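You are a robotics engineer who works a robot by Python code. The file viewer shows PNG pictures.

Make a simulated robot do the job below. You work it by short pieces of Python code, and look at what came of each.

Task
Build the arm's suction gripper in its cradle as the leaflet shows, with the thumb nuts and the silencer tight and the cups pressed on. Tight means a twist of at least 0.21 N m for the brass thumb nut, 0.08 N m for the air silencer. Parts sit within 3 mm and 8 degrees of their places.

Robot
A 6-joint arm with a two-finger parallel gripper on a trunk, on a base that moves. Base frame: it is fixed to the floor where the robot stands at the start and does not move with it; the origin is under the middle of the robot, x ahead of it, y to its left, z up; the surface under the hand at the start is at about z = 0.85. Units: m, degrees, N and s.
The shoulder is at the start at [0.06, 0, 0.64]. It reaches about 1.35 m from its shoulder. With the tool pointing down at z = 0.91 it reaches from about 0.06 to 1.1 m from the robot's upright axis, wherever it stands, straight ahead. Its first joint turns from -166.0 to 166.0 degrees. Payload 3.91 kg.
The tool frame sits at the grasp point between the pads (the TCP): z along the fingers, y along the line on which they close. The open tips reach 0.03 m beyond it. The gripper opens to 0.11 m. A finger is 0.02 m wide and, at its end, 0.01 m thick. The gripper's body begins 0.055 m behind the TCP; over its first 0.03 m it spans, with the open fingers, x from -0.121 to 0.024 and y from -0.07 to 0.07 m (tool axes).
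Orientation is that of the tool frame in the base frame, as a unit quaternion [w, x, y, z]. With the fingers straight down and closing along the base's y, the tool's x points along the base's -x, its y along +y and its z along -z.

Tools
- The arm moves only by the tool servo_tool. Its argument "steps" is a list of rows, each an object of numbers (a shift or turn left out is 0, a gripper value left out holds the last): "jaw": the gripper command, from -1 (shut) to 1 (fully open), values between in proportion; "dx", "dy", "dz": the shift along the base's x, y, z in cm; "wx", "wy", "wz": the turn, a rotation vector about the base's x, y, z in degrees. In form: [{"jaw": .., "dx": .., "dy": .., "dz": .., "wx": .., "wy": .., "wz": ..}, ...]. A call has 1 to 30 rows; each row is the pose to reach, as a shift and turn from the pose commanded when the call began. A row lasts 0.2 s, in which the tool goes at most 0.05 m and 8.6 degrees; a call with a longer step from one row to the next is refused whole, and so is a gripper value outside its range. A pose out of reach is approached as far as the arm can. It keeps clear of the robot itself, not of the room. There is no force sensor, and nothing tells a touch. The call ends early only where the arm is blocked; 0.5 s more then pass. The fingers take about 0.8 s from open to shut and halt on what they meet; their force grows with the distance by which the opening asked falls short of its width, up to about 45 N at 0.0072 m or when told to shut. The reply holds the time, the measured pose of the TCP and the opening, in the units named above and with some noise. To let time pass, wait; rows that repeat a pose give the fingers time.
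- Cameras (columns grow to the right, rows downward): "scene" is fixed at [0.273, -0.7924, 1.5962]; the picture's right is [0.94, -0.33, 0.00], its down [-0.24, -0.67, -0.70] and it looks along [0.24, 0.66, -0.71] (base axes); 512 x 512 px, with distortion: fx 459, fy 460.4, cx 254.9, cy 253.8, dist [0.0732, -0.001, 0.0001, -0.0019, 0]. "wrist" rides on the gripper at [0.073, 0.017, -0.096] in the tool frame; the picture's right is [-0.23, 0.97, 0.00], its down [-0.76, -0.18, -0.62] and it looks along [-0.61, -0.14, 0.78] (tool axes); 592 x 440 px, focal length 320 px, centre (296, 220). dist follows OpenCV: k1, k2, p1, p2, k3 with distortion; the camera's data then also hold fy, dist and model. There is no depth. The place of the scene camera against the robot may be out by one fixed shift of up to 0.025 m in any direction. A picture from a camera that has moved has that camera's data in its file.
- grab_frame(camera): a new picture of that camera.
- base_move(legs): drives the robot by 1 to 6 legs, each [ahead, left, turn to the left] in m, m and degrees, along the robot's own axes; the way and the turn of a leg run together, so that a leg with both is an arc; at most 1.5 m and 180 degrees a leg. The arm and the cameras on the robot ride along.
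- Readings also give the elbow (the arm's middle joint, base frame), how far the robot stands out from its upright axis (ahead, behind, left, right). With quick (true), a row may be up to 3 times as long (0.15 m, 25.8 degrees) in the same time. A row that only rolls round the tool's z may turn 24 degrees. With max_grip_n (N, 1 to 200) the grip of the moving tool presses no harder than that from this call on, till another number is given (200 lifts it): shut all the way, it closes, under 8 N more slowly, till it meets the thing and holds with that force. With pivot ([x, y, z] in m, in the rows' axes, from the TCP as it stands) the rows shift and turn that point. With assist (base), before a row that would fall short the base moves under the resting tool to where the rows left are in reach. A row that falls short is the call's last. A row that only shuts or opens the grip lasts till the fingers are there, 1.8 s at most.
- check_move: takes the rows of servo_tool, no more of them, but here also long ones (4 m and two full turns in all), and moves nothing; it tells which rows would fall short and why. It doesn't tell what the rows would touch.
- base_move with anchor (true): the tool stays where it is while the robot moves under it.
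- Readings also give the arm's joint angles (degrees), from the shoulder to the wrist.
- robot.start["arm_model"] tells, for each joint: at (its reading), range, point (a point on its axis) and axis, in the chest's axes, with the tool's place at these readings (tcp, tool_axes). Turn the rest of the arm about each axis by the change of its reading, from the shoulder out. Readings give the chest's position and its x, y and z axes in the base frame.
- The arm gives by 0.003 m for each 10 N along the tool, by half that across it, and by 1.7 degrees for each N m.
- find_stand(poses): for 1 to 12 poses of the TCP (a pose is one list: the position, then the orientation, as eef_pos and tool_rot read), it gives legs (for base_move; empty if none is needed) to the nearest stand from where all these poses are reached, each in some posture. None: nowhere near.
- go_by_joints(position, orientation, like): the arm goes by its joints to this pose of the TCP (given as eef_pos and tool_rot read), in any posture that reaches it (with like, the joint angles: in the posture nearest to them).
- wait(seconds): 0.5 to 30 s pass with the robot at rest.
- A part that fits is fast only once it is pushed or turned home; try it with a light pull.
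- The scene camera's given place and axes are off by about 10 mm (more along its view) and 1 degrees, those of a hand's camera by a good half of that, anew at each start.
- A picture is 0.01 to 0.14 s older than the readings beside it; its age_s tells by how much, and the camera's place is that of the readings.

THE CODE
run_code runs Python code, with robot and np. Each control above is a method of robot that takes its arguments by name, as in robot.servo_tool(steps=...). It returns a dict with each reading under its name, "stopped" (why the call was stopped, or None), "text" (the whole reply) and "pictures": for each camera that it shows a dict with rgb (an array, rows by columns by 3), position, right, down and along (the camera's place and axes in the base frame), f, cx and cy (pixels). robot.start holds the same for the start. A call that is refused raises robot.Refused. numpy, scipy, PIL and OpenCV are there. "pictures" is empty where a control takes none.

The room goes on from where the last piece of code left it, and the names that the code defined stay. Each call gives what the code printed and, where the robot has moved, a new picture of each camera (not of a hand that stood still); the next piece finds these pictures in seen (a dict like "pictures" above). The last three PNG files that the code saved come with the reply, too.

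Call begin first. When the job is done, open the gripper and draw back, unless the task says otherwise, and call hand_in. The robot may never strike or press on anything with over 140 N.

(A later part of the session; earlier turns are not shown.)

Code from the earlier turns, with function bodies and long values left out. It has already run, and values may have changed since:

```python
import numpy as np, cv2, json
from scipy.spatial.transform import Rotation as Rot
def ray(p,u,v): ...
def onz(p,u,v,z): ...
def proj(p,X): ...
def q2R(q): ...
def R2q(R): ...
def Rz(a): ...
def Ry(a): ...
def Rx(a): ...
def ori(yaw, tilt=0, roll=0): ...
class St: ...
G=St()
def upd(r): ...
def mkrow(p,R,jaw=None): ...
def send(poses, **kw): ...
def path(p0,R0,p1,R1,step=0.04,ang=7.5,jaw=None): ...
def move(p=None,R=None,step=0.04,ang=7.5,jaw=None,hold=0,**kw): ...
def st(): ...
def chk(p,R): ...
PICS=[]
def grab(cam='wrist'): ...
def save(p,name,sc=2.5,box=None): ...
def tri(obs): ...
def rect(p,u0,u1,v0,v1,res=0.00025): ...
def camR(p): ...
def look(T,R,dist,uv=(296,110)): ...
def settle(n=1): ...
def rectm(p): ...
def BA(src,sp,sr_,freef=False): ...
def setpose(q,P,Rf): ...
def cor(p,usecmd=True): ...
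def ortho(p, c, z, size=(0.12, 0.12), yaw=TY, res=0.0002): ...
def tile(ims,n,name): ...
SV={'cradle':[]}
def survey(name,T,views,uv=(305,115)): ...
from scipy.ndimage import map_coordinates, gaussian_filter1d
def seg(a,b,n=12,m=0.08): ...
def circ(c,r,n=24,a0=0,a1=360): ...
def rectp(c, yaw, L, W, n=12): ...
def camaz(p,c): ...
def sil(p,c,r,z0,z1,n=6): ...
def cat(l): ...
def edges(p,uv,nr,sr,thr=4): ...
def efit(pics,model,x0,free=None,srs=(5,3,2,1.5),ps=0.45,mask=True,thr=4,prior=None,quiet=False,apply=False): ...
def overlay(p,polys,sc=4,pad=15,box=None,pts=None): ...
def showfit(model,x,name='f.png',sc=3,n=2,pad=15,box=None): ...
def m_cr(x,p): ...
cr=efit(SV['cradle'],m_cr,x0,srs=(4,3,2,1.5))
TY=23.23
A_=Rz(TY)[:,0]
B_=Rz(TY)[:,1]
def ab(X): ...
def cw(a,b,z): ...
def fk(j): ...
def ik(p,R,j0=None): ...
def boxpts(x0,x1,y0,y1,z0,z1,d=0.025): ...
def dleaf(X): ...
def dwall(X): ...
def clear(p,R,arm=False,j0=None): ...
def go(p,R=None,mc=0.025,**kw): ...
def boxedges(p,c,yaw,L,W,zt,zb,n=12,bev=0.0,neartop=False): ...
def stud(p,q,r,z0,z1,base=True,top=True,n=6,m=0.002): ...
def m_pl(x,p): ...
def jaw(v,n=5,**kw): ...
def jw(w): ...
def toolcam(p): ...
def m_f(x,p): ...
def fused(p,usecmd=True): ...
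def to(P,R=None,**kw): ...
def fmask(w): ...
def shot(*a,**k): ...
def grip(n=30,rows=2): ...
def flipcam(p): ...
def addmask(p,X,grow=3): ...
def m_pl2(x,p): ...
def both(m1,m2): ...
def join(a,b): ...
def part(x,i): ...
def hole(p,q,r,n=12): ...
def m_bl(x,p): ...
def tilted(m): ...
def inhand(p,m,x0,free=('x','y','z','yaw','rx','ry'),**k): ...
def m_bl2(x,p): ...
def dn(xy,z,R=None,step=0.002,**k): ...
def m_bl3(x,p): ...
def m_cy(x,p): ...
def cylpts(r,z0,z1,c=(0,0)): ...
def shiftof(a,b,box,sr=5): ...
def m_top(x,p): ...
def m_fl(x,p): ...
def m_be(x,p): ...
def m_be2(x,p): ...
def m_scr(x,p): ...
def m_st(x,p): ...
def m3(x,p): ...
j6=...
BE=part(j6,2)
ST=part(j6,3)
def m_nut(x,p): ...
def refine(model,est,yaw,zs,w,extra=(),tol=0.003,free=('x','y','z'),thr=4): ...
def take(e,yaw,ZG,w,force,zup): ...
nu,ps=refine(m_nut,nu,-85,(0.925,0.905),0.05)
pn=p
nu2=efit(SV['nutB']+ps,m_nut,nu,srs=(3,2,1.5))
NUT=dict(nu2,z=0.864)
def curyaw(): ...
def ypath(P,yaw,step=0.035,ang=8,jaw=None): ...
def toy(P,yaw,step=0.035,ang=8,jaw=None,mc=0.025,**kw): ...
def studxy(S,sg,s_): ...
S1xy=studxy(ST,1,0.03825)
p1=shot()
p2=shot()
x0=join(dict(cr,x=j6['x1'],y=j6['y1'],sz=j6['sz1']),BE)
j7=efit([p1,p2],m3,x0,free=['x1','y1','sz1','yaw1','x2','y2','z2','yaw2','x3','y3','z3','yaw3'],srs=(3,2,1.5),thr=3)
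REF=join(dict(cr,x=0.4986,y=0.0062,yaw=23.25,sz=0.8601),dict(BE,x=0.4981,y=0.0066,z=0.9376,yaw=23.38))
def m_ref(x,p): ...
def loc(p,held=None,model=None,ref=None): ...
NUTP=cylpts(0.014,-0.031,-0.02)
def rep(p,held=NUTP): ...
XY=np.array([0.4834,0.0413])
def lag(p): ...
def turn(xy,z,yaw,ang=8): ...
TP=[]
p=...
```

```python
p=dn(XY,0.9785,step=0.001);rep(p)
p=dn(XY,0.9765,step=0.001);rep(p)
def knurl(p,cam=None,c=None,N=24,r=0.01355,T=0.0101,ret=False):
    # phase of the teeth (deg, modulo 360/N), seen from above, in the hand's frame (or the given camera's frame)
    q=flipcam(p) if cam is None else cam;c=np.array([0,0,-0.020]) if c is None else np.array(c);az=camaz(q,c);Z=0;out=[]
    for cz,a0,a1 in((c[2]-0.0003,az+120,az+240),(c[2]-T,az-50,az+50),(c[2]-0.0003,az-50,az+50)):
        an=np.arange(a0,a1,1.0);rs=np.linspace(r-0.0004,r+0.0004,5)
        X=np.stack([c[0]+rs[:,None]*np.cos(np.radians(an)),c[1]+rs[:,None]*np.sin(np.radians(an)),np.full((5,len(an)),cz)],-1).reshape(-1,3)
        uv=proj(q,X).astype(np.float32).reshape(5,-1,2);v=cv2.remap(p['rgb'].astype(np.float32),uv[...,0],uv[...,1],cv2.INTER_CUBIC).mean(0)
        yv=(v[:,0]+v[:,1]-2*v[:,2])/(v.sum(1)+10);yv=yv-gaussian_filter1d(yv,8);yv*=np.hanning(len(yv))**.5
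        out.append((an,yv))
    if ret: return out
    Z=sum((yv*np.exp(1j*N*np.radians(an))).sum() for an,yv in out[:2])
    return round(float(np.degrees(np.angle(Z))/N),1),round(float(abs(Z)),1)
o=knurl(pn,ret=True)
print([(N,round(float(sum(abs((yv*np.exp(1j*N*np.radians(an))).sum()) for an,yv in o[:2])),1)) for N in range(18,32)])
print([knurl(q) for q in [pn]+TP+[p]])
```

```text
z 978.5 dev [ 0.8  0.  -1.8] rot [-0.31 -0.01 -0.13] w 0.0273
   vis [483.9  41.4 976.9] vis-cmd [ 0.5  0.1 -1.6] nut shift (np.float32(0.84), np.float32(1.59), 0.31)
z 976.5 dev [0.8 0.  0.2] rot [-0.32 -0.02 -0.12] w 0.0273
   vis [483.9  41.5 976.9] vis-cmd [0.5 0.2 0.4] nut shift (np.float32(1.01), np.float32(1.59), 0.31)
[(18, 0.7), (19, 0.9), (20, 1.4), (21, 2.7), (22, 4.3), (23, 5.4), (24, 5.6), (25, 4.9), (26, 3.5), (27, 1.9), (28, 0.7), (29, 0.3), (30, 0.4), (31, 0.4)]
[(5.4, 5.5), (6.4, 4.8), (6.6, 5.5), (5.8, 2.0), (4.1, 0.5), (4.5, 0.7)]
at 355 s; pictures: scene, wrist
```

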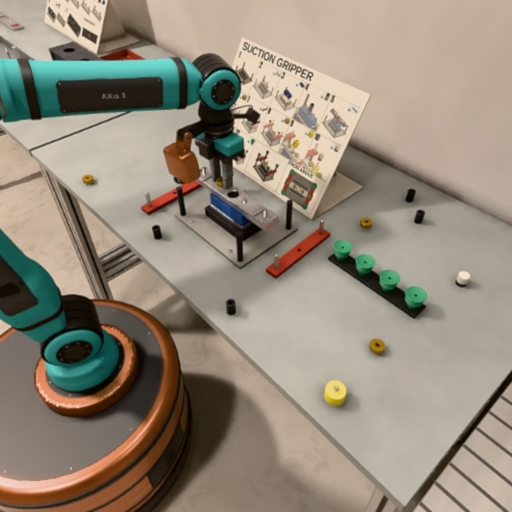

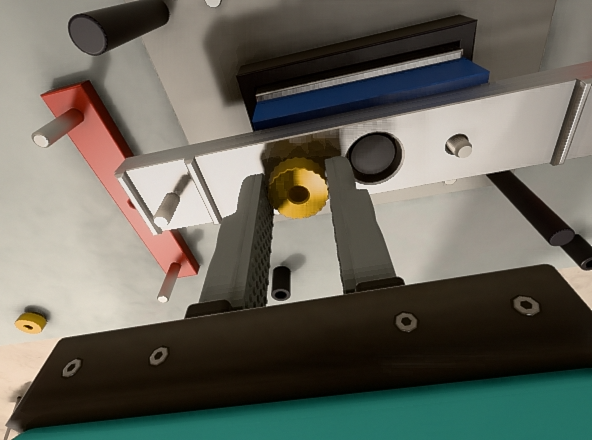

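```python
def m_rn(x,p): return m_ref(x,p)+m_nut(part(x,3),p)
def nutmeas(ps,est,mref=None,ref=None):
    mref=mref or m_ref;x=dict(ref or REF);x.update({k+'3':v for k,v in est.items()})
    m=lambda x,p: mref(x,p)+m_nut(part(x,3),p)
    x=efit(ps,m,x,free=['x3','y3','z3'],srs=(3,2,1.5),thr=3,ps=0.8,quiet=True);G.lastm=(m,x);return part(x,3)
def rewind(xy,z,est,y1=165,w=0.04,**k):
    jaw(jw(w),3);ps=[shot()]
    toy([*xy,z],curyaw());toy([*xy,z],5,ang=22);ps.append(shot());toy([*xy,z],y1,ang=22);ps.append(shot())
    e=nutmeas(ps,est,**k);print('nut',round(e['x']*1e3,2),round(e['y']*1e3,2),'top',round(e['z']*1e3,2));return e
def roll(yaw,ang=16):
    y0=curyaw();n=int(np.ceil(abs(yaw-y0)/ang))
    return send([(G.p,ori(y0+(yaw-y0)*(i+1)/n),None) for i in range(n)])
def stroke(xy,ztop,force=15,ys=(85,5,-75,-155),pitch=0.0014,hz=0.020,ang=16,stop=0.45):
    z=ztop+hz;y0=curyaw();to([*xy,z]);grip(force);p=shot(learn=0,wait=0);k0=knurl(p);print('grip',G.w,'lag',lag(p),'knurl',k0);G.sp=[p]
    for y in ys:
        to([*xy,z-(y0-y)/360*pitch-0.0002]);roll(y,ang);p=shot(learn=0,wait=0.6);G.sp.append(p)
        print('  yaw',y,'dev',(p['dev']*1e3).round(1),'lag',lag(p),'knurl',knurl(p),'w',G.w)
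        if lag(p)>stop: break
    return p
e=dict(NUT,x=XY[0],y=XY[1],z=0.9568)
for i in range(2):
    e=rewind(XY,e['z']+0.0205,e);stroke(XY,e['z']);e['z']-=0.0012
tile([cv2.resize(q['rgb'][120:240,240:360],None,fx=2.6,fy=2.6,interpolation=cv2.INTER_CUBIC) for q in G.sp],5,'m.png')
```

```text
nut 483.4 41.57 top 956.35
grip 0.0266 lag -0.03 knurl (-1.3, 1.8)
  yaw 85 dev [ 0.1 -0.5  0.3] lag 0.11 knurl (1.4, 5.0) w 0.0266
  yaw 5 dev [ 0.5 -0.4 -0.4] lag 0.21 knurl (1.4, 5.5) w 0.0266
  yaw -75 dev [-0.2 -0.1  0.3] lag 0.13 knurl (1.2, 1.5) w 0.0266
  yaw -155 dev [-0.4 -0.4  0.9] lag 0.13 knurl (-2.1, 1.1) w 0.0266
nut 483.31 41.48 top 955.23
grip 0.0275 lag -0.23 knurl (-3.2, 3.5)
  yaw 85 dev [ 0.6  0.2 -0.2] lag 0.13 knurl (-3.3, 3.5) w 0.0275
  yaw 5 dev [ 0.5 -0.6 -0.4] lag 0.24 knurl (-3.7, 3.6) w 0.0275
  yaw -75 dev [ 0.7 -0.6 -0.2] lag -0.16 knurl (-2.2, 3.2) w 0.0275
  yaw -155 dev [-0.1 -0.2 -0.1] lag -0.37 knurl (-3.5, 1.6) w 0.0275
at 396 s; pictures: scene, wrist, m.png
```

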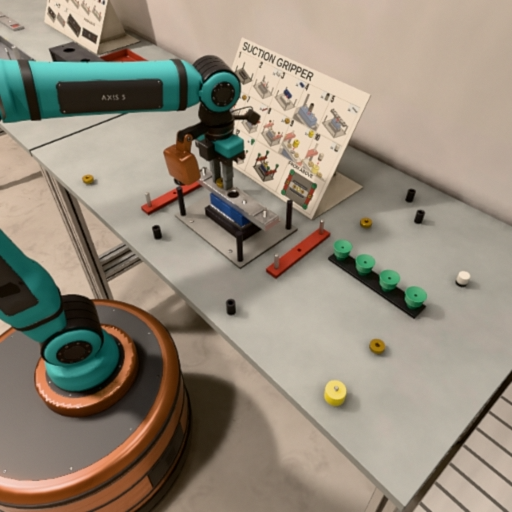

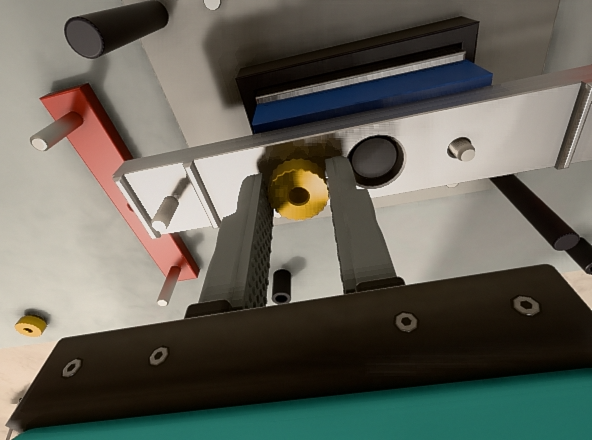

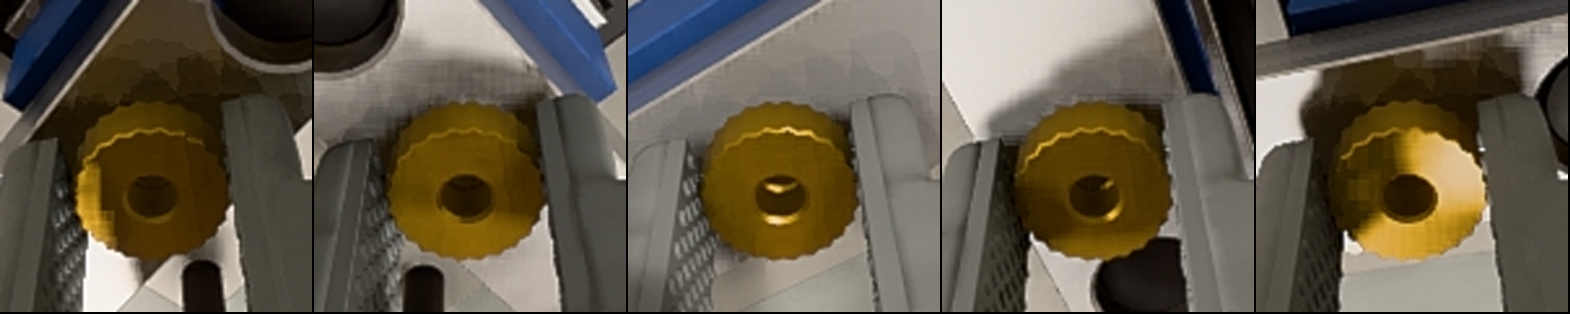

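```python
for i in range(2):
    e=rewind(XY,e['z']+0.0205,e);p=stroke(XY,e['z'],pitch=0.00125,ys=(85,5,-75,-155) if i==0 else (125,85,45,5,-35,-75,-115,-155),ang=12);e['z']-=0.0011
    if lag(p)>0.45: break
```

```text
nut 483.6 41.42 top 954.35
grip 0.0273 lag -0.14 knurl (-1.4, 0.5)
  yaw 85 dev [-0.5 -0.1 -0.6] lag 0.06 knurl (6.9, 5.2) w 0.0273
  yaw 5 dev [-0.2 -1.1  0.1] lag -0.18 knurl (-7.3, 5.3) w 0.0272
  yaw -75 dev [-0.4  0.3 -0.1] lag -0.2 knurl (6.1, 1.8) w 0.0272
  yaw -155 dev [-0.3  0.1  0.6] lag -0.29 knurl (5.9, 1.0) w 0.0272
nut 483.42 41.45 top 953.04
grip 0.0267 lag -0.12 knurl (2.1, 0.7)
  yaw 125 dev [-0.2  0.6  0.2] lag 0.13 knurl (0.7, 1.5) w 0.0267
  yaw 85 dev [0.  1.  1.8] lag -0.02 knurl (2.5, 2.1) w 0.0267
  yaw 45 dev [-0.1  0.7  1.3] lag -0.06 knurl (2.9, 2.6) w 0.0267
  yaw 5 dev [0.7 0.1 2.1] lag -0.06 knurl (2.7, 2.4) w 0.0267
  yaw -35 dev [ 1.  -0.4  1.4] lag 0.06 knurl (4.7, 3.1) w 0.027
  yaw -75 dev [ 0.4 -0.8  0.7] lag 0.31 knurl (-3.9, 3.2) w 0.0272
  yaw -115 dev [ 0.8 -1.3  0.9] lag 0.11 knurl (5.3, 2.2) w 0.0272
  yaw -155 dev [ 1.2 -0.3  1. ] lag 0.14 knurl (-1.7, 1.3) w 0.0269
at 448 s; pictures: scene, wrist
```

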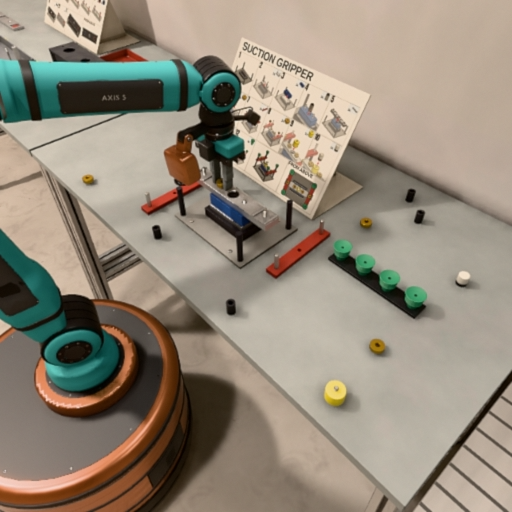

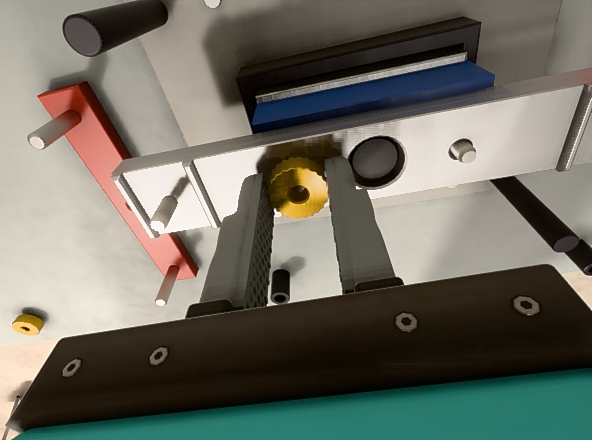

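```python
e=rewind(XY,0.9725,dict(e,z=0.9523),y1=110)
def lagseries(ys,tag=''):
    L=[]
    for y in ys:
        roll(y,6);p=shot(learn=0,wait=0.5);L.append((y,lag(p),knurl(p)[0],G.w,p))
    print(tag,' '.join(f"[{y:.0f}: {l:+.2f} k{k:+.1f} w{w*1e3:.1f}]" for y,l,k,w,_ in L));print('   mean lag %.2f sd %.2f'%(np.mean([l[1] for l in L]),np.std([l[1] for l in L])));return L
XY=np.array([e['x'],e['y']]);to([*XY,e['z']+0.020])
L0=lagseries(np.arange(106,60,-4),'open')
roll(110);roll(106)
grip(30)
L1=lagseries(np.arange(102,56,-4),'30N')
```

```text
nut 483.73 41.5 top 952.51
open [106: +0.10 k-6.2 w39.7] [102: +0.22 k-1.6 w39.7] [98: +0.19 k+1.8 w39.7] [94: +0.23 k+6.5 w39.7] [90: +0.27 k-4.0 w39.7] [86: +0.04 k+1.4 w39.7] [82: +0.00 k+3.9 w39.7] [78: +0.11 k-7.3 w39.7] [74: +0.00 k-5.5 w39.7] [70: +0.07 k+7.0 w39.7] [66: -0.17 k+5.2 w39.7] [62: +0.36 k+6.6 w39.7]
   mean lag 0.12 sd 0.14
30N [102: +0.64 k-5.9 w26.8] [98: +0.48 k-4.1 w26.9] [94: +0.42 k-0.2 w26.9] [90: +0.38 k+3.7 w26.9] [86: +0.31 k-7.2 w27.1] [82: +0.19 k-3.7 w26.6] [78: +0.60 k-0.1 w26.3] [74: +0.60 k+1.3 w26.4] [70: +0.30 k+1.9 w26.2] [66: +0.41 k+2.0 w26.2] [62: +0.56 k+2.7 w26.2] [58: +0.57 k+3.0 w26.2]
   mean lag 0.46 sd 0.14
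at 489 s; pictures: scene, wrist
```

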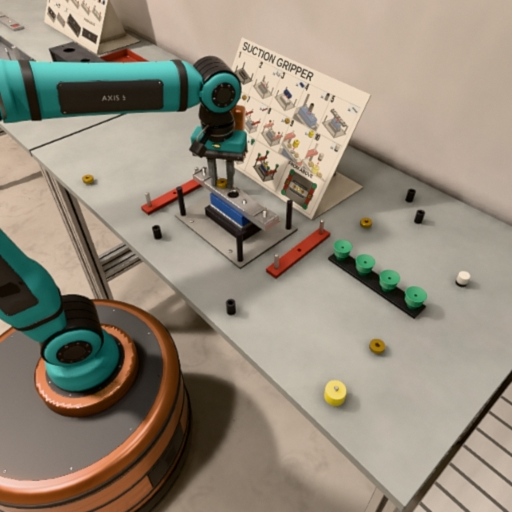

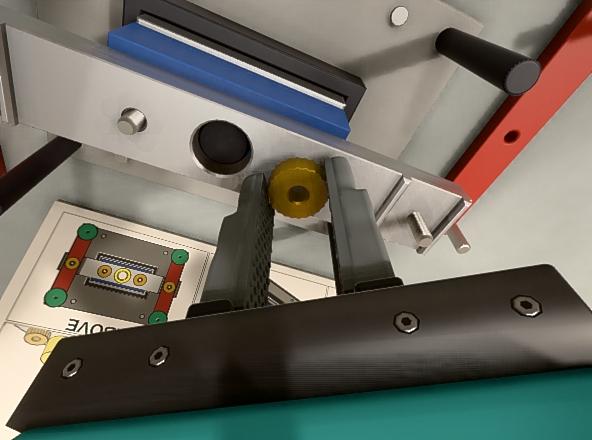

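```python
L2=lagseries(np.arange(54,6,-4),'30N')
```

```text
30N [54: +0.51 k+3.4 w26.2] [50: +0.46 k+7.1 w26.6] [46: +0.44 k-5.0 w27.1] [42: +0.44 k-0.9 w27.1] [38: +0.43 k+3.3 w27.1] [34: +0.26 k+6.6 w26.8] [30: +0.15 k-4.4 w26.6] [26: +0.23 k-0.1 w26.3] [22: +0.57 k+2.5 w26.4] [18: +0.46 k+6.5 w26.6] [14: +0.52 k-4.9 w26.9] [10: +0.55 k-1.9 w26.9]
   mean lag 0.42 sd 0.13
at 504 s; pictures: scene, wrist
```

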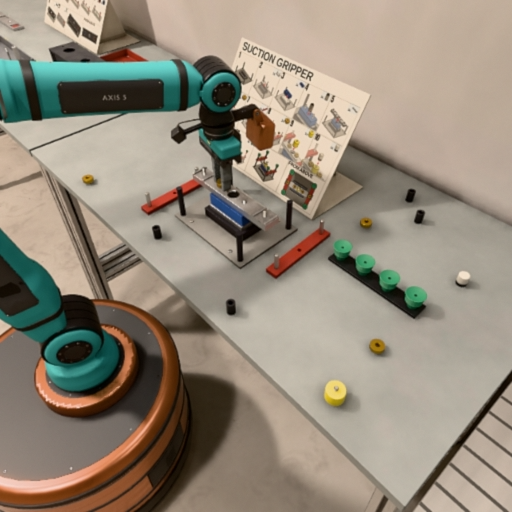

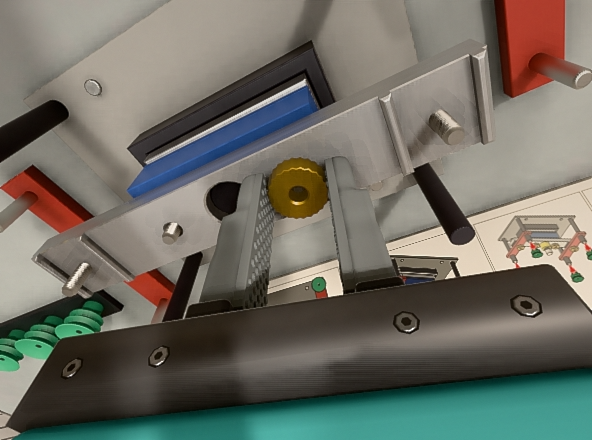

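```python
def lagseries(ys,tag='',stop=1.1):
    L=[]
    for y in ys:
        roll(y,6);p=shot(learn=0,wait=0.5);L.append((y,lag(p),knurl(p)[0],G.w,p))
        if L[-1][1]>stop: break
    print(tag,' '.join(f"[{y:.0f}: {l:+.2f} k{k:+.1f} w{w*1e3:.1f}]" for y,l,k,w,_ in L));print('   mean lag %.2f sd %.2f'%(np.mean([l[1] for l in L]),np.std([l[1] for l in L])));return L
jaw(jw(0.04),3);roll(112);roll(108)
grip(45)
L3=lagseries(np.arange(104,20,-4),'45N')
```

```text
45N [104: +0.49 k+5.9 w26.3] [100: +0.51 k+6.1 w26.4] [96: +0.62 k+6.2 w26.4] [92: +0.52 k+6.2 w26.4] [88: +0.91 k+6.3 w26.4] [84: +0.62 k+6.5 w26.4] [80: +0.51 k+6.7 w26.5] [76: +0.49 k-5.6 w26.6] [72: +0.66 k-2.2 w27.0] [68: +0.43 k+0.8 w27.0] [64: +0.52 k+4.8 w26.6] [60: +0.54 k-7.1 w26.3] [56: +0.57 k-2.7 w26.4] [52: +0.67 k+0.3 w25.8] [48: +0.60 k+3.9 w26.2] [44: +0.61 k+4.2 w26.2] [40: +0.67 k+4.9 w26.2] [36: +0.72 k+5.5 w26.3] [32: +0.58 k-5.9 w26.4] [28: +0.38 k-2.6 w26.9] [24: +0.45 k+0.7 w26.9]
   mean lag 0.57 sd 0.11
at 535 s; pictures: scene, wrist
```

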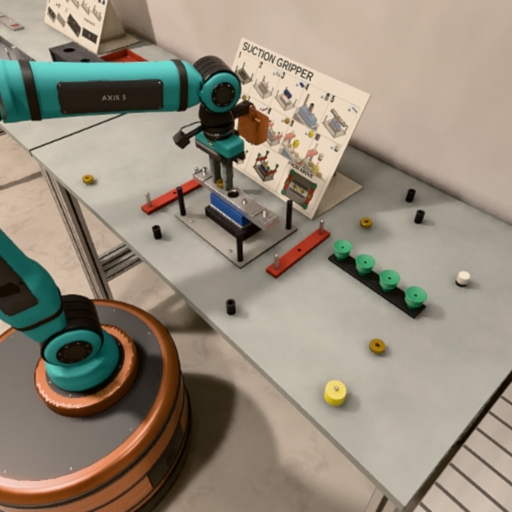

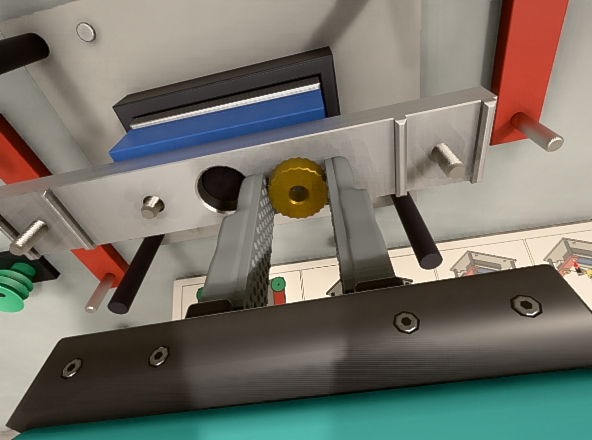

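```python
L4=lagseries(np.arange(20,-44,-4),'45N')
jaw(jw(0.04),3)
L5=lagseries(np.arange(-44,-76,-4),'open')
```

```text
45N [20: +0.63 k+4.9 w26.5] [16: +0.14 k-6.2 w26.3] [12: +0.20 k-2.1 w26.3] [8: +0.85 k+1.2 w26.2] [4: +1.00 k+3.0 w26.5] [0: +0.90 k+6.6 w26.3] [-4: +0.96 k-5.2 w26.7] [-8: +0.89 k-1.9 w27.0] [-12: +0.41 k+2.2 w27.0] [-16: +0.55 k+5.0 w26.7] [-20: +0.14 k-5.3 w26.3] [-24: +0.31 k-1.3 w26.5] [-28: +0.86 k+1.2 w26.5] [-32: +0.87 k+4.2 w26.7] [-36: +0.78 k+7.0 w26.1] [-40: +0.89 k-4.7 w26.5]
   mean lag 0.65 sd 0.30
open [-44: +0.19 k-0.2 w40.8] [-48: +0.03 k+4.6 w40.8] [-52: +0.15 k+1.6 w40.8] [-56: +0.02 k-3.1 w40.8] [-60: +0.27 k+1.4 w40.8] [-64: +0.21 k+3.2 w40.8] [-68: -0.08 k+7.3 w40.8] [-72: +0.17 k-2.0 w40.8]
   mean lag 0.12 sd 0.11
at 565 s; pictures: scene, wrist
```

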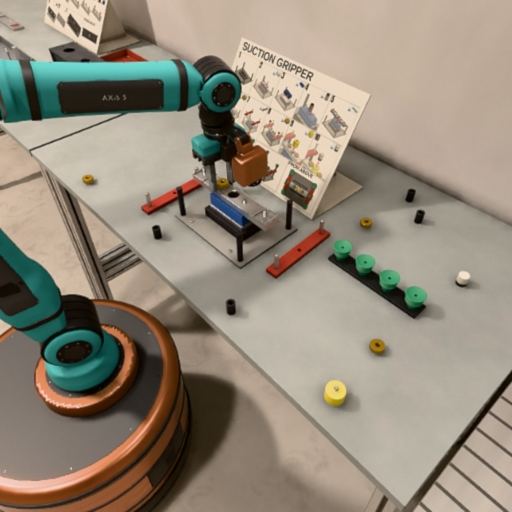

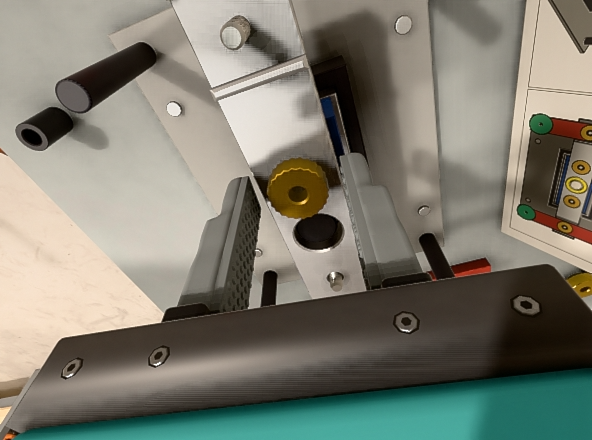

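```python
N1=dict(e)
def brass(im):
    f=im.astype(float);return (f[...,0]-f[...,2]>0.55*f[...,0])&(f[...,1]>0.5*f[...,0])&(f[...,0]>40)
def dark(im): return im.astype(float).max(2)<55
def blob(p,c,z,fn,size=0.07,res=0.0004):
    im=ortho(p,c,z,(size,size),yaw=TY,res=res);m=fn(im)&(im.sum(2)>0);m=cv2.morphologyEx(m.astype(np.uint8),cv2.MORPH_CLOSE,np.ones((5,5),np.uint8))
    n,lab,stt,cen=cv2.connectedComponentsWithStats(m);h_=im.shape[0]//2
    cand=[(np.hypot(*(cen[i]-h_)),i) for i in range(1,n) if stt[i,4]*res*res>1e-4];i=min(cand)[1]
    cn=max(cv2.findContours((lab==i).astype(np.uint8),cv2.RETR_EXTERNAL,cv2.CHAIN_APPROX_NONE)[0],key=len);M=cv2.moments(cn);u,v=M['m10']/M['m00'],M['m01']/M['m00']
    return np.array([c[0],c[1],z])-(u-h_)*res*B_-(v-h_)*res*A_
def getnut(c,yaw,yaw2):
    toy([c[0],c[1],0.96],yaw2,jaw=jw(0.06));p=shot();c=blob(p,c,0.859,brass)
    e=efit([p],m_nut,dict(NUT,x=c[0],y=c[1]),free=['x','y'],srs=(4,2,1.5),ps=0)
    toy([e['x'],e['y'],0.95],yaw)
    e,ps=refine(m_nut,e,yaw,(0.925,0.905),0.05,extra=[p],free=('x','y'))
    p=take(e,yaw,0.884,0.042,15,0.92)
    h=inhand(p,m_nut,dict(NUT,x=0,y=0,z=-0.020,yaw=0),free=('x','y','z'),prior={'z':0.0004});return h,p
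to([*XY,1.02],step=0.02)
toy(cw(-0.03,-0.44,1.02),-60)
h,pn=getnut(cw(-0.035,-0.448,0),-20,-80);showfit(tilted(m_nut),h,sc=6)
```

```text
x=637.86±0.06  y=-414.69±0.05 | n [80] mad 0.22 in 0.96
x=637.86±0.27  y=-414.68±0.27 | n [80, 80, 79] mad 0.19 in 0.97
   shifts [[0.01, 0.26, 0.14], [-0.03, -0.43, 0.03], [0.02, 0.18, 0.45]]
width 0.0266
x=0.89±0.17  y=-0.14±0.06  z=-19.99±0.25 | n [65] mad 0.15 in 0.94
at 584 s; pictures: scene, wrist, f.png
```

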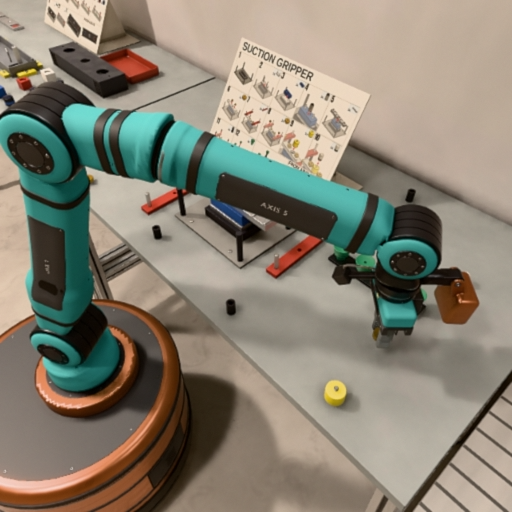

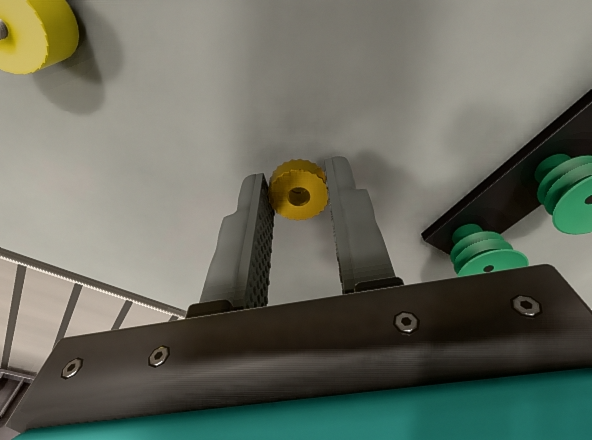

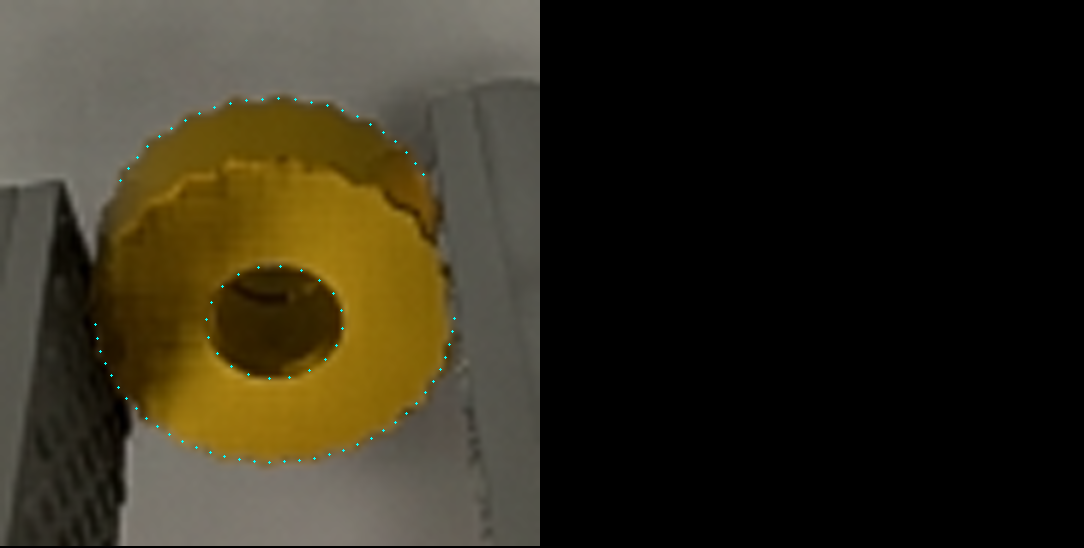

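```python
def tcpfor(xy,yaw,h): return np.array(xy)-Rz(yaw)[:2,:2]@np.array([h['x'],h['y']])
S2xy=studxy(ST,-1,0.03825)
to([*G.p[:2],1.02],step=0.025)
toy([*S2xy,1.02],60)
to([*(S2xy+0.025*A_[:2]),0.995]);p1=shot()
toy([*(S2xy-0.025*A_[:2]),0.995],160);p2=shot()
for q in(p1,p2): addmask(q,NUTP,2)
def m_1st(x,p): return stud(p,[x['x'],x['y']],0.0039,x['z']-x['h'],x['z'],base=False,n=5,m=0.001)
def m_rs(x,p): return m_ref(x,p)+m_1st(part(x,3),p)
x0=dict(REF,x3=S2xy[0],y3=S2xy[1],z3=0.9443,h3=0.007)
j8=efit([p1,p2],m_rs,x0,free=['x3','y3','z3'],srs=(3,2,1.5),thr=3,ps=0.8);showfit(m_rs,j8,sc=2.5,box=(130,20,470,290));print(S2xy)
h=inhand(p2,m_nut,h,free=('x','y','z'),prior={'z':0.0003})
```

```text
Traceback (most recent call last):
  File "code64", line 10, in m_rs
    def m_rs(x,p): return m_ref(x,p)+m_1st(part(x,3),p)
                                     ~~~~~^^^^^^^^^^^^^
  File "code64", line 9, in m_1st
    def m_1st(x,p): return stud(p,[x['x'],x['y']],0.0039,x['z']-x['h'],x['z'],base=False,n=5,m=0.001)
                           ~~~~^^^^^^^^^^^^^^^^^^^^^^^^^^^^^^^^^^^^^^^^^^^^^^^^^^^^^^^^^^^^^^^^^^^^^^
  File "code22", line 12, in stud
    az=camaz(p,q);out=sil(p,q,r,z0+m,z1-m,n)
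  File "code16", line 14, in camaz
    d=p['position']-np.array(c);return np.degrees(np.arctan2(d[1],d[0]))
      ~~~~~~~~~~~~~^~~~~~~~~~~~
ValueError: operands could not be broadcast together with shapes (3,) (2,)
at 594 s; pictures: scene, wrist
```

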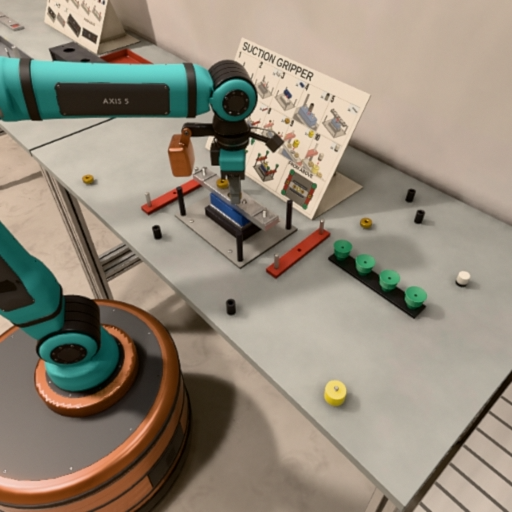

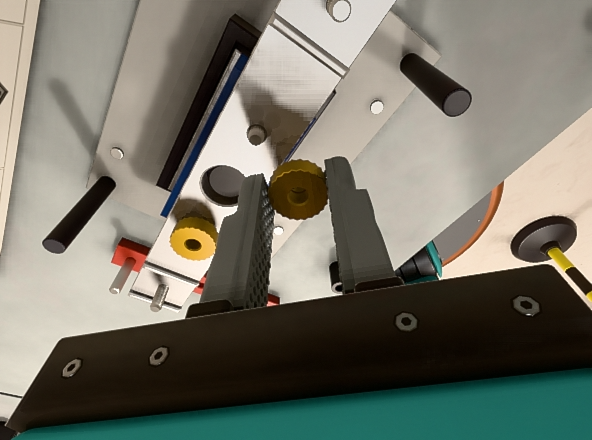

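```python
def m_1st(x,p): return stud(p,[x['x'],x['y'],0],0.0039,x['z']-x['h'],x['z'],base=False,n=5,m=0.001)
j8=efit([p1,p2],m_rs,x0,free=['x3','y3','z3'],srs=(3,2,1.5),thr=3,ps=0.8);showfit(m_rs,j8,sc=2.5,box=(130,20,470,290));print(S2xy)
h=inhand(p2,m_nut,h,free=('x','y','z'),prior={'z':0.0003})
```

```text
x3=513.36±0.07  y3=-29.04±0.10  z3=943.55±0.31 | n [114, 97] mad 0.30 in 0.74
   shifts [[-0.03, 0.17, 0.27], [-0.35, -0.46, 0.06]]
[ 0.5138 -0.0289]
x=0.98±0.14  y=-0.22±0.06  z=-20.12±0.22 | n [60] mad 0.23 in 0.93
at 594 s; pictures: f.png
```

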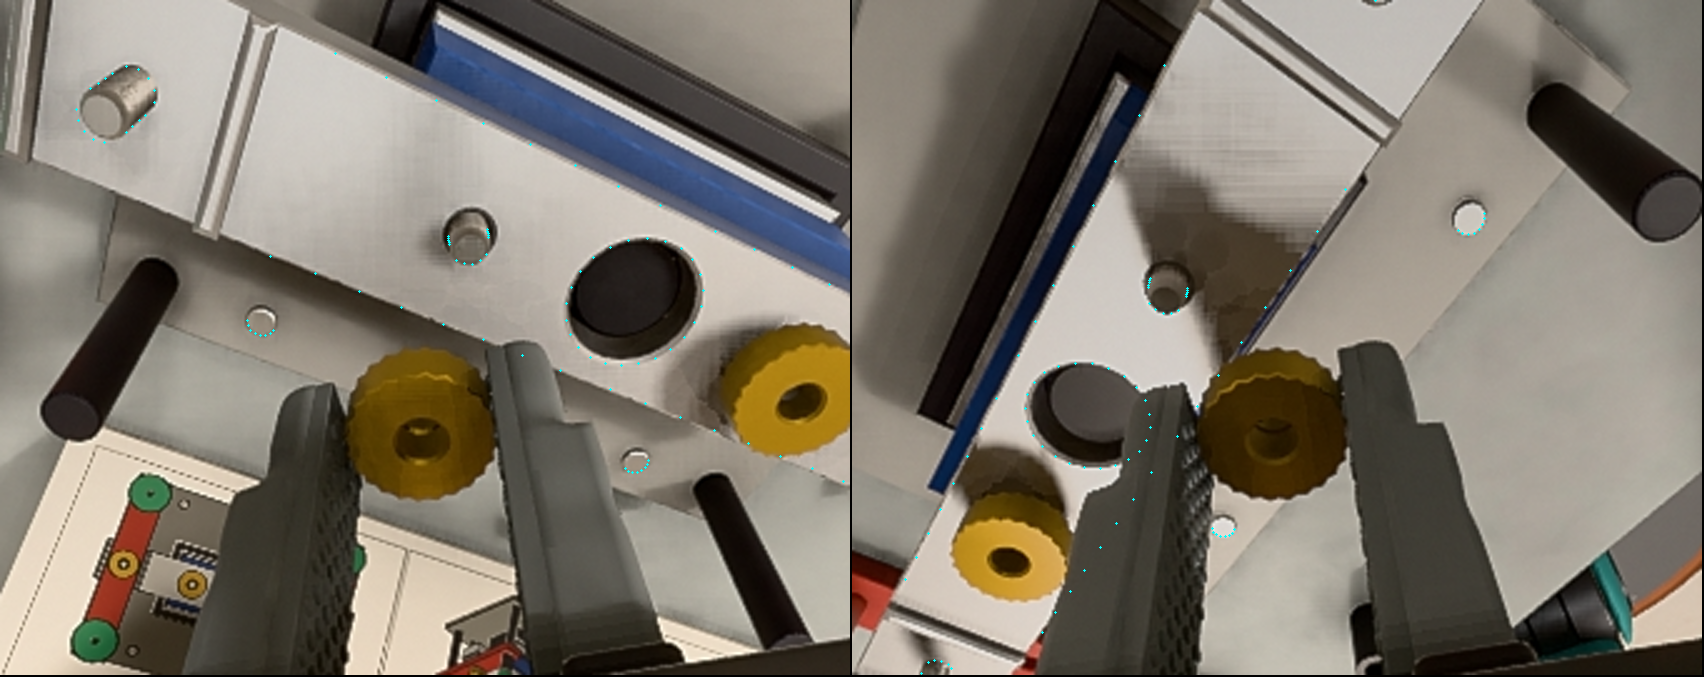

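```python
def start_thread(xy,h,zc,y0=160,y1=-155,pitch=0.00125,press=0.002,held=None,mref=None,ref=None):
    # zc: TCP height at which the part rests on the thread start
    held=NUTP if held is None else held
    def rp(p):
        Pv=loc(p,held,mref,ref);print('   vis',(Pv*1e3).round(1),'vis-cmd',((Pv-p['cp']-p['off'])*1e3).round(1));return Pv
    t=tcpfor(xy,y0,h);toy([*t,G.p[2]+G.off[2]],y0)
    p=dn(t,zc+0.005,step=0.004);rp(p)
    p=dn(t,zc-press,step=0.0015);Pv=rp(p)
    assert abs(Pv[2]-zc)<0.0015,'not seated on the thread start'
    ys=np.linspace(y0,y1,41)[1:]
    send([(np.array([*tcpfor(xy,y,h),zc-press-(y0-y)/360*pitch])-G.off,ori(y),None) for y in ys])
    p=shot(learn=0);print('after stroke dev',(p['dev']*1e3).round(1),'lag',lag(p));z1=rp(p)[2]
    zn=zc-(y0-y1)/360*pitch;t=tcpfor(xy,y1,h)
    p=dn(t,zn+0.002,step=0.001);z2=rp(p)[2];p=dn(t,zn,step=0.001)
    print('rise under pull',round((z2-z1)*1e3,2));return p
XY=np.array([0.5134,-0.0290]);h=dict(x=0.0009,y=-0.00015)
p=start_thread(XY,h,0.9782)
```

```text
z 983.2 dev [-0.   0.2 -0.7] rot [-0.02  0.21  0.01] w 0.0266
   vis [514.7 -30.  983.4] vis-cmd [ 0.5 -0.5  0.2]
z 976.2 dev [-0.6  0.5  1. ] rot [-0.05  0.26  0.01] w 0.0272
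   vis [514.9 -29.3 977.7] vis-cmd [0.7 0.2 1.5]
after stroke dev [-0.6 -0.6  0.4] lag 0.09
   vis [514.6 -28.6 976.2] vis-cmd [0.3 0.2 1.1]
z 979.1 dev [-0.6 -0.3 -3.2] rot [-0.36 -0.02  0.09] w 0.0272
   vis [514.7 -28.3 976.7] vis-cmd [ 0.4  0.4 -2.4]
z 977.1 dev [-0.5 -0.6 -1.5] rot [-0.27  0.02  0.08] w 0.0272
rise under pull 0.48
at 612 s; pictures: scene, wrist
```

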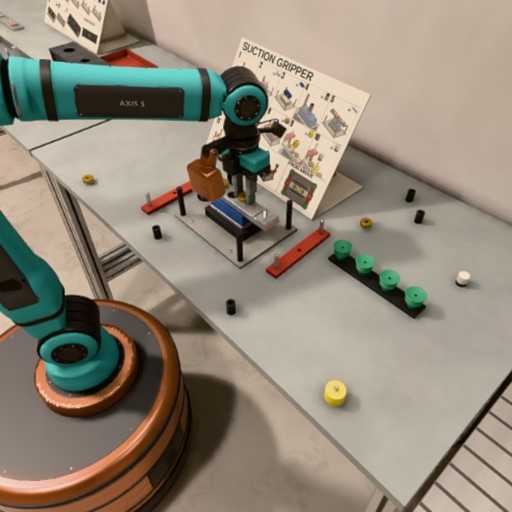

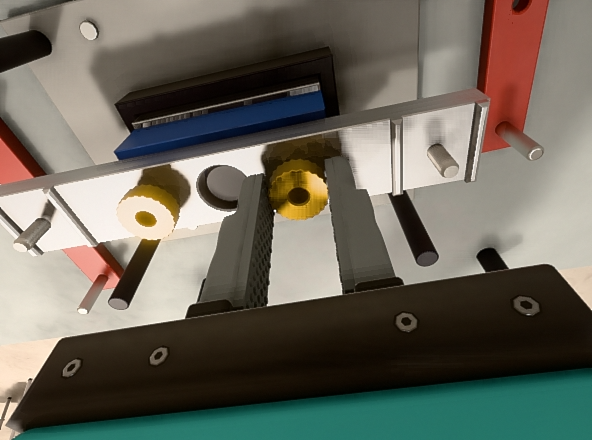

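```python
def rundown(xy,e,zseat,y1=162,y2=-158,**k):
    for i in range(8):
        e=rewind(xy,e['z']+0.0205,e,y1=y1,**k)
        if e['z']<zseat+0.0005: return e
        z0=e['z'];stroke(xy,e['z'],pitch=0.00125,ys=(y1-107,y1-214,y2),ang=14,stop=9);e['z']=max(zseat,e['z']-0.0011)
    return e
e=rundown(XY,dict(NUT,x=XY[0],y=XY[1],z=0.9563),0.9524)
```

```text
nut 513.73 -29.03 top 956.45
grip 0.0272 lag 0.05 knurl (-5.2, 1.3)
  yaw 55 dev [ 0.7  0.5 -0.3] lag 0.04 knurl (-2.3, 3.1) w 0.0272
  yaw -52 dev [ 0.8 -1.1 -0.6] lag 0.12 knurl (-2.5, 3.5) w 0.0272
  yaw -158 dev [-0.9 -0.4  0.1] lag -0.03 knurl (-4.0, 1.5) w 0.0272
nut 513.85 -29.05 top 955.35
grip 0.0274 lag 0.19 knurl (0.6, 0.3)
  yaw 55 dev [0.1 0.7 0.1] lag 0.09 knurl (6.9, 4.5) w 0.0274
  yaw -52 dev [0.5 0.7 0.7] lag -0.41 knurl (7.2, 5.0) w 0.0274
  yaw -158 dev [-0.2 -0.1  0.1] lag 0.02 knurl (5.0, 1.3) w 0.0274
nut 513.88 -28.98 top 954.3
grip 0.0269 lag 0.06 knurl (1.9, 1.1)
  yaw 55 dev [0.6 0.6 1. ] lag -0.22 knurl (1.4, 4.8) w 0.0269
  yaw -52 dev [0.4 0.9 0.5] lag -0.09 knurl (1.3, 5.5) w 0.0269
  yaw -158 dev [0.6 0.8 0.7] lag -0.31 knurl (-0.4, 1.1) w 0.0269
nut 513.83 -29.03 top 953.1
grip 0.0272 lag -0.12 knurl (-4.7, 2.0)
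  yaw 55 dev [-0.3  0.8 -0.2] lag -0.07 knurl (-3.9, 5.6) w 0.0272
  yaw -52 dev [-0.2 -0.4  0.6] lag 0.18 knurl (2.8, 5.7) w 0.0268
  yaw -158 dev [0.2 0.4 0.7] lag 0.44 knurl (-6.9, 1.6) w 0.0268
nut 513.83 -29.08 top 952.51
at 701 s; pictures: scene, wrist
```

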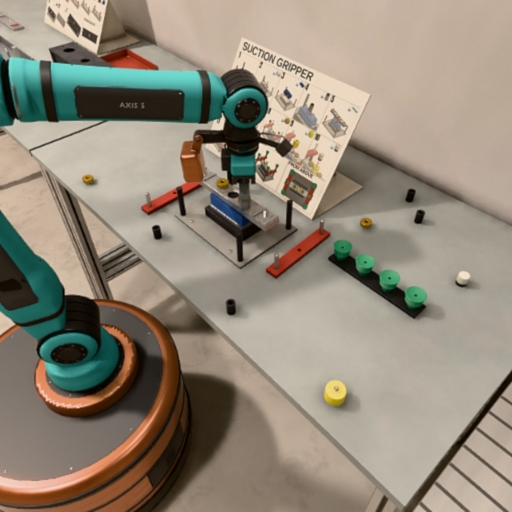

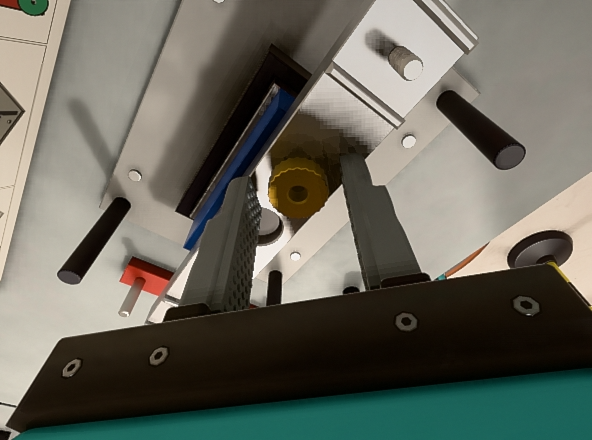

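```python
def tighten(e,y0=130,n=40,force=45,hz=0.020):
    xy=np.array([e['x'],e['y']]);to([*xy,e['z']+hz]);roll(y0+4,22);roll(y0);grip(force)
    L=lagseries(y0-4*np.arange(1,n+1),f'{force}N',stop=1.25)
    k=np.unwrap([l[2] for l in L],period=15);adv=4-np.diff(k)
    print('nut advance per step',adv.round(1));print('top lags',sorted([l[1] for l in L[-16:]])[-6:]);return L
L=tighten(e)
```

```text
45N [126: +0.30 k-3.3 w26.8] [122: +0.65 k+1.0 w26.7] [118: +0.52 k-4.1 w26.4] [114: +0.38 k-2.2 w26.3] [110: +0.50 k-1.4 w26.3] [106: +0.32 k-0.9 w26.2] [102: +0.49 k-0.2 w26.2] [98: +0.47 k-0.2 w26.2] [94: +0.65 k+0.6 w26.2] [90: +0.36 k+0.5 w26.2] [86: +0.72 k+0.9 w26.2] [82: +0.33 k+0.9 w26.3] [78: +0.50 k+1.2 w26.3] [74: +0.51 k+1.6 w26.3] [70: +0.38 k+2.1 w26.3] [66: +0.79 k+2.5 w26.3] [62: +0.91 k+2.5 w26.3] [58: +0.67 k+2.8 w26.3] [54: +0.57 k+3.4 w26.3] [50: +0.64 k+3.6 w26.3] [46: +0.57 k+3.7 w26.3] [42: +0.63 k+4.5 w26.3] [38: +0.46 k+5.0 w26.4] [34: +0.47 k-6.5 w26.6] [30: +0.67 k-4.0 w26.7] [26: +0.46 k+0.3 w26.8] [22: +0.49 k+3.6 w27.0] [18: +0.53 k-7.4 w26.9] [14: +0.51 k-3.3 w26.3] [10: +0.59 k-0.2 w26.2] [6: +0.48 k+3.2 w26.1] [2: +0.57 k+5.7 w26.5] [-2: +0.54 k-6.1 w26.9] [-6: +0.51 k-2.3 w26.9] [-10: +0.69 k+0.9 w26.9] [-14: +0.45 k+5.0 w26.6] [-18: +0.41 k-5.8 w26.4] [-22: +0.45 k-2.2 w26.4] [-26: +0.54 k+1.1 w26.4] [-30: +0.96 k+3.9 w26.3]
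   mean lag 0.54 sd 0.14
nut advance per step [-0.3  9.1  2.1  3.2  3.5  3.3  4.   3.2  4.1  3.6  4.   3.7  3.6  3.5  3.6  4.   3.7  3.4  3.8  3.9  3.2  3.5  0.5  1.5 -0.3  0.7  0.  -0.1  0.9  0.6  1.5  0.8  0.2  0.8 -0.1 -0.2  0.4  0.7  1.2]
top lags [0.54, 0.57, 0.59, 0.67, 0.69, 0.96]
at 754 s; pictures: scene, wrist
```

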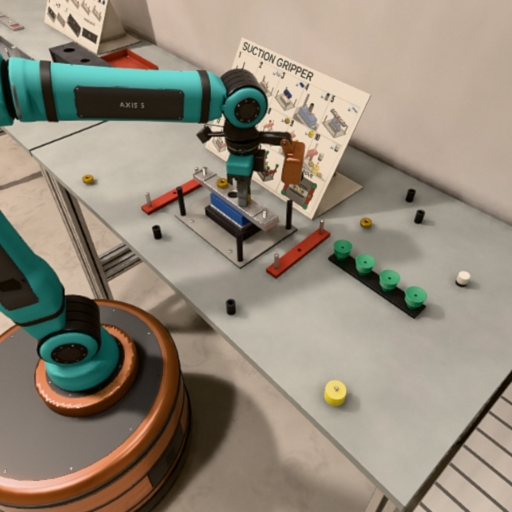

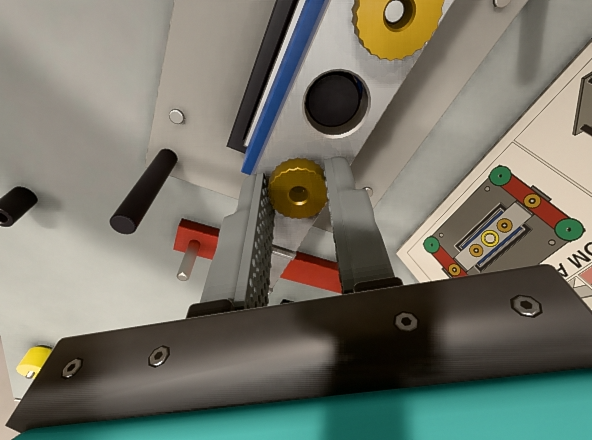

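```python
L=lagseries(np.arange(-34,-82,-4),'45N')
jaw(jw(0.04),3)
L5=lagseries(np.arange(-82,-114,-4),'open')
N2=dict(e)
```

```text
45N [-34: +0.79 k+6.9 w26.6] [-38: +0.93 k-4.7 w26.7] [-42: +0.53 k-0.8 w27.0] [-46: +0.49 k+2.5 w27.0] [-50: +0.67 k+6.0 w26.6] [-54: +0.22 k-4.8 w26.2] [-58: +0.68 k-1.0 w26.2] [-62: +0.55 k+2.2 w26.2] [-66: +0.61 k+5.2 w26.2] [-70: +0.52 k-6.9 w26.7] [-74: +0.51 k-3.3 w26.8] [-78: +0.86 k-0.7 w26.6]
   mean lag 0.61 sd 0.18
open [-82: +0.25 k+3.8 w39.9] [-86: -0.01 k-6.6 w39.9] [-90: +0.16 k-2.8 w39.9] [-94: +0.04 k+0.7 w39.9] [-98: +0.12 k+4.9 w39.9] [-102: -0.08 k-7.2 w39.9] [-106: +0.03 k-3.6 w39.9] [-110: -0.03 k+1.5 w39.9]
   mean lag 0.06 sd 0.10
at 780 s; pictures: scene, wrist
```

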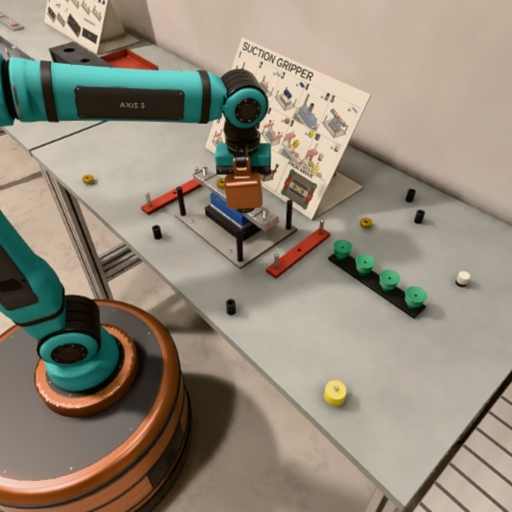

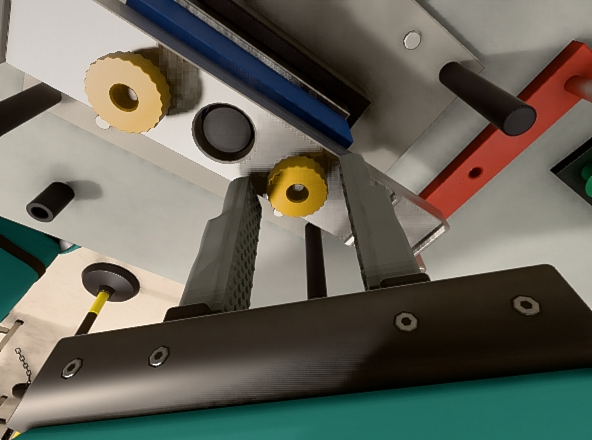

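```python
q=toolcam(PICS[-1])
for uv in((60,340),(552,265),(8,428),(591,330)): print(onz(q,*uv,-0.055).round(4))
to([*G.p[:2],1.03],step=0.02,jaw=1)
SV['red2']=[]
for c,y,z in((cw(0.03,-0.17,0),-67,1.02),(cw(0.02,-0.17,0),23,1.03),(cw(0.04,-0.185,0),-140,1.02)):
    toy([c[0],c[1],z],y);SV['red2'].append(shot())
tile([cv2.resize(p['rgb'][:330],None,fx=1.35,fy=1.35,interpolation=cv2.INTER_CUBIC) for p in SV['red2']],2,'m.png')
tile([ortho(p,cw(0.04,-0.185,0),0.86,(0.14,0.26),res=0.0003) for p in SV['red2']],3,'o.png')
```

```text
[ 0.0204 -0.0583 -0.055 ]
[ 0.0204  0.0572 -0.055 ]
[-0.0258 -0.1163 -0.055 ]
[-0.0073  0.0725 -0.055 ]
at 793 s; pictures: scene, wrist, m.png, o.png
```

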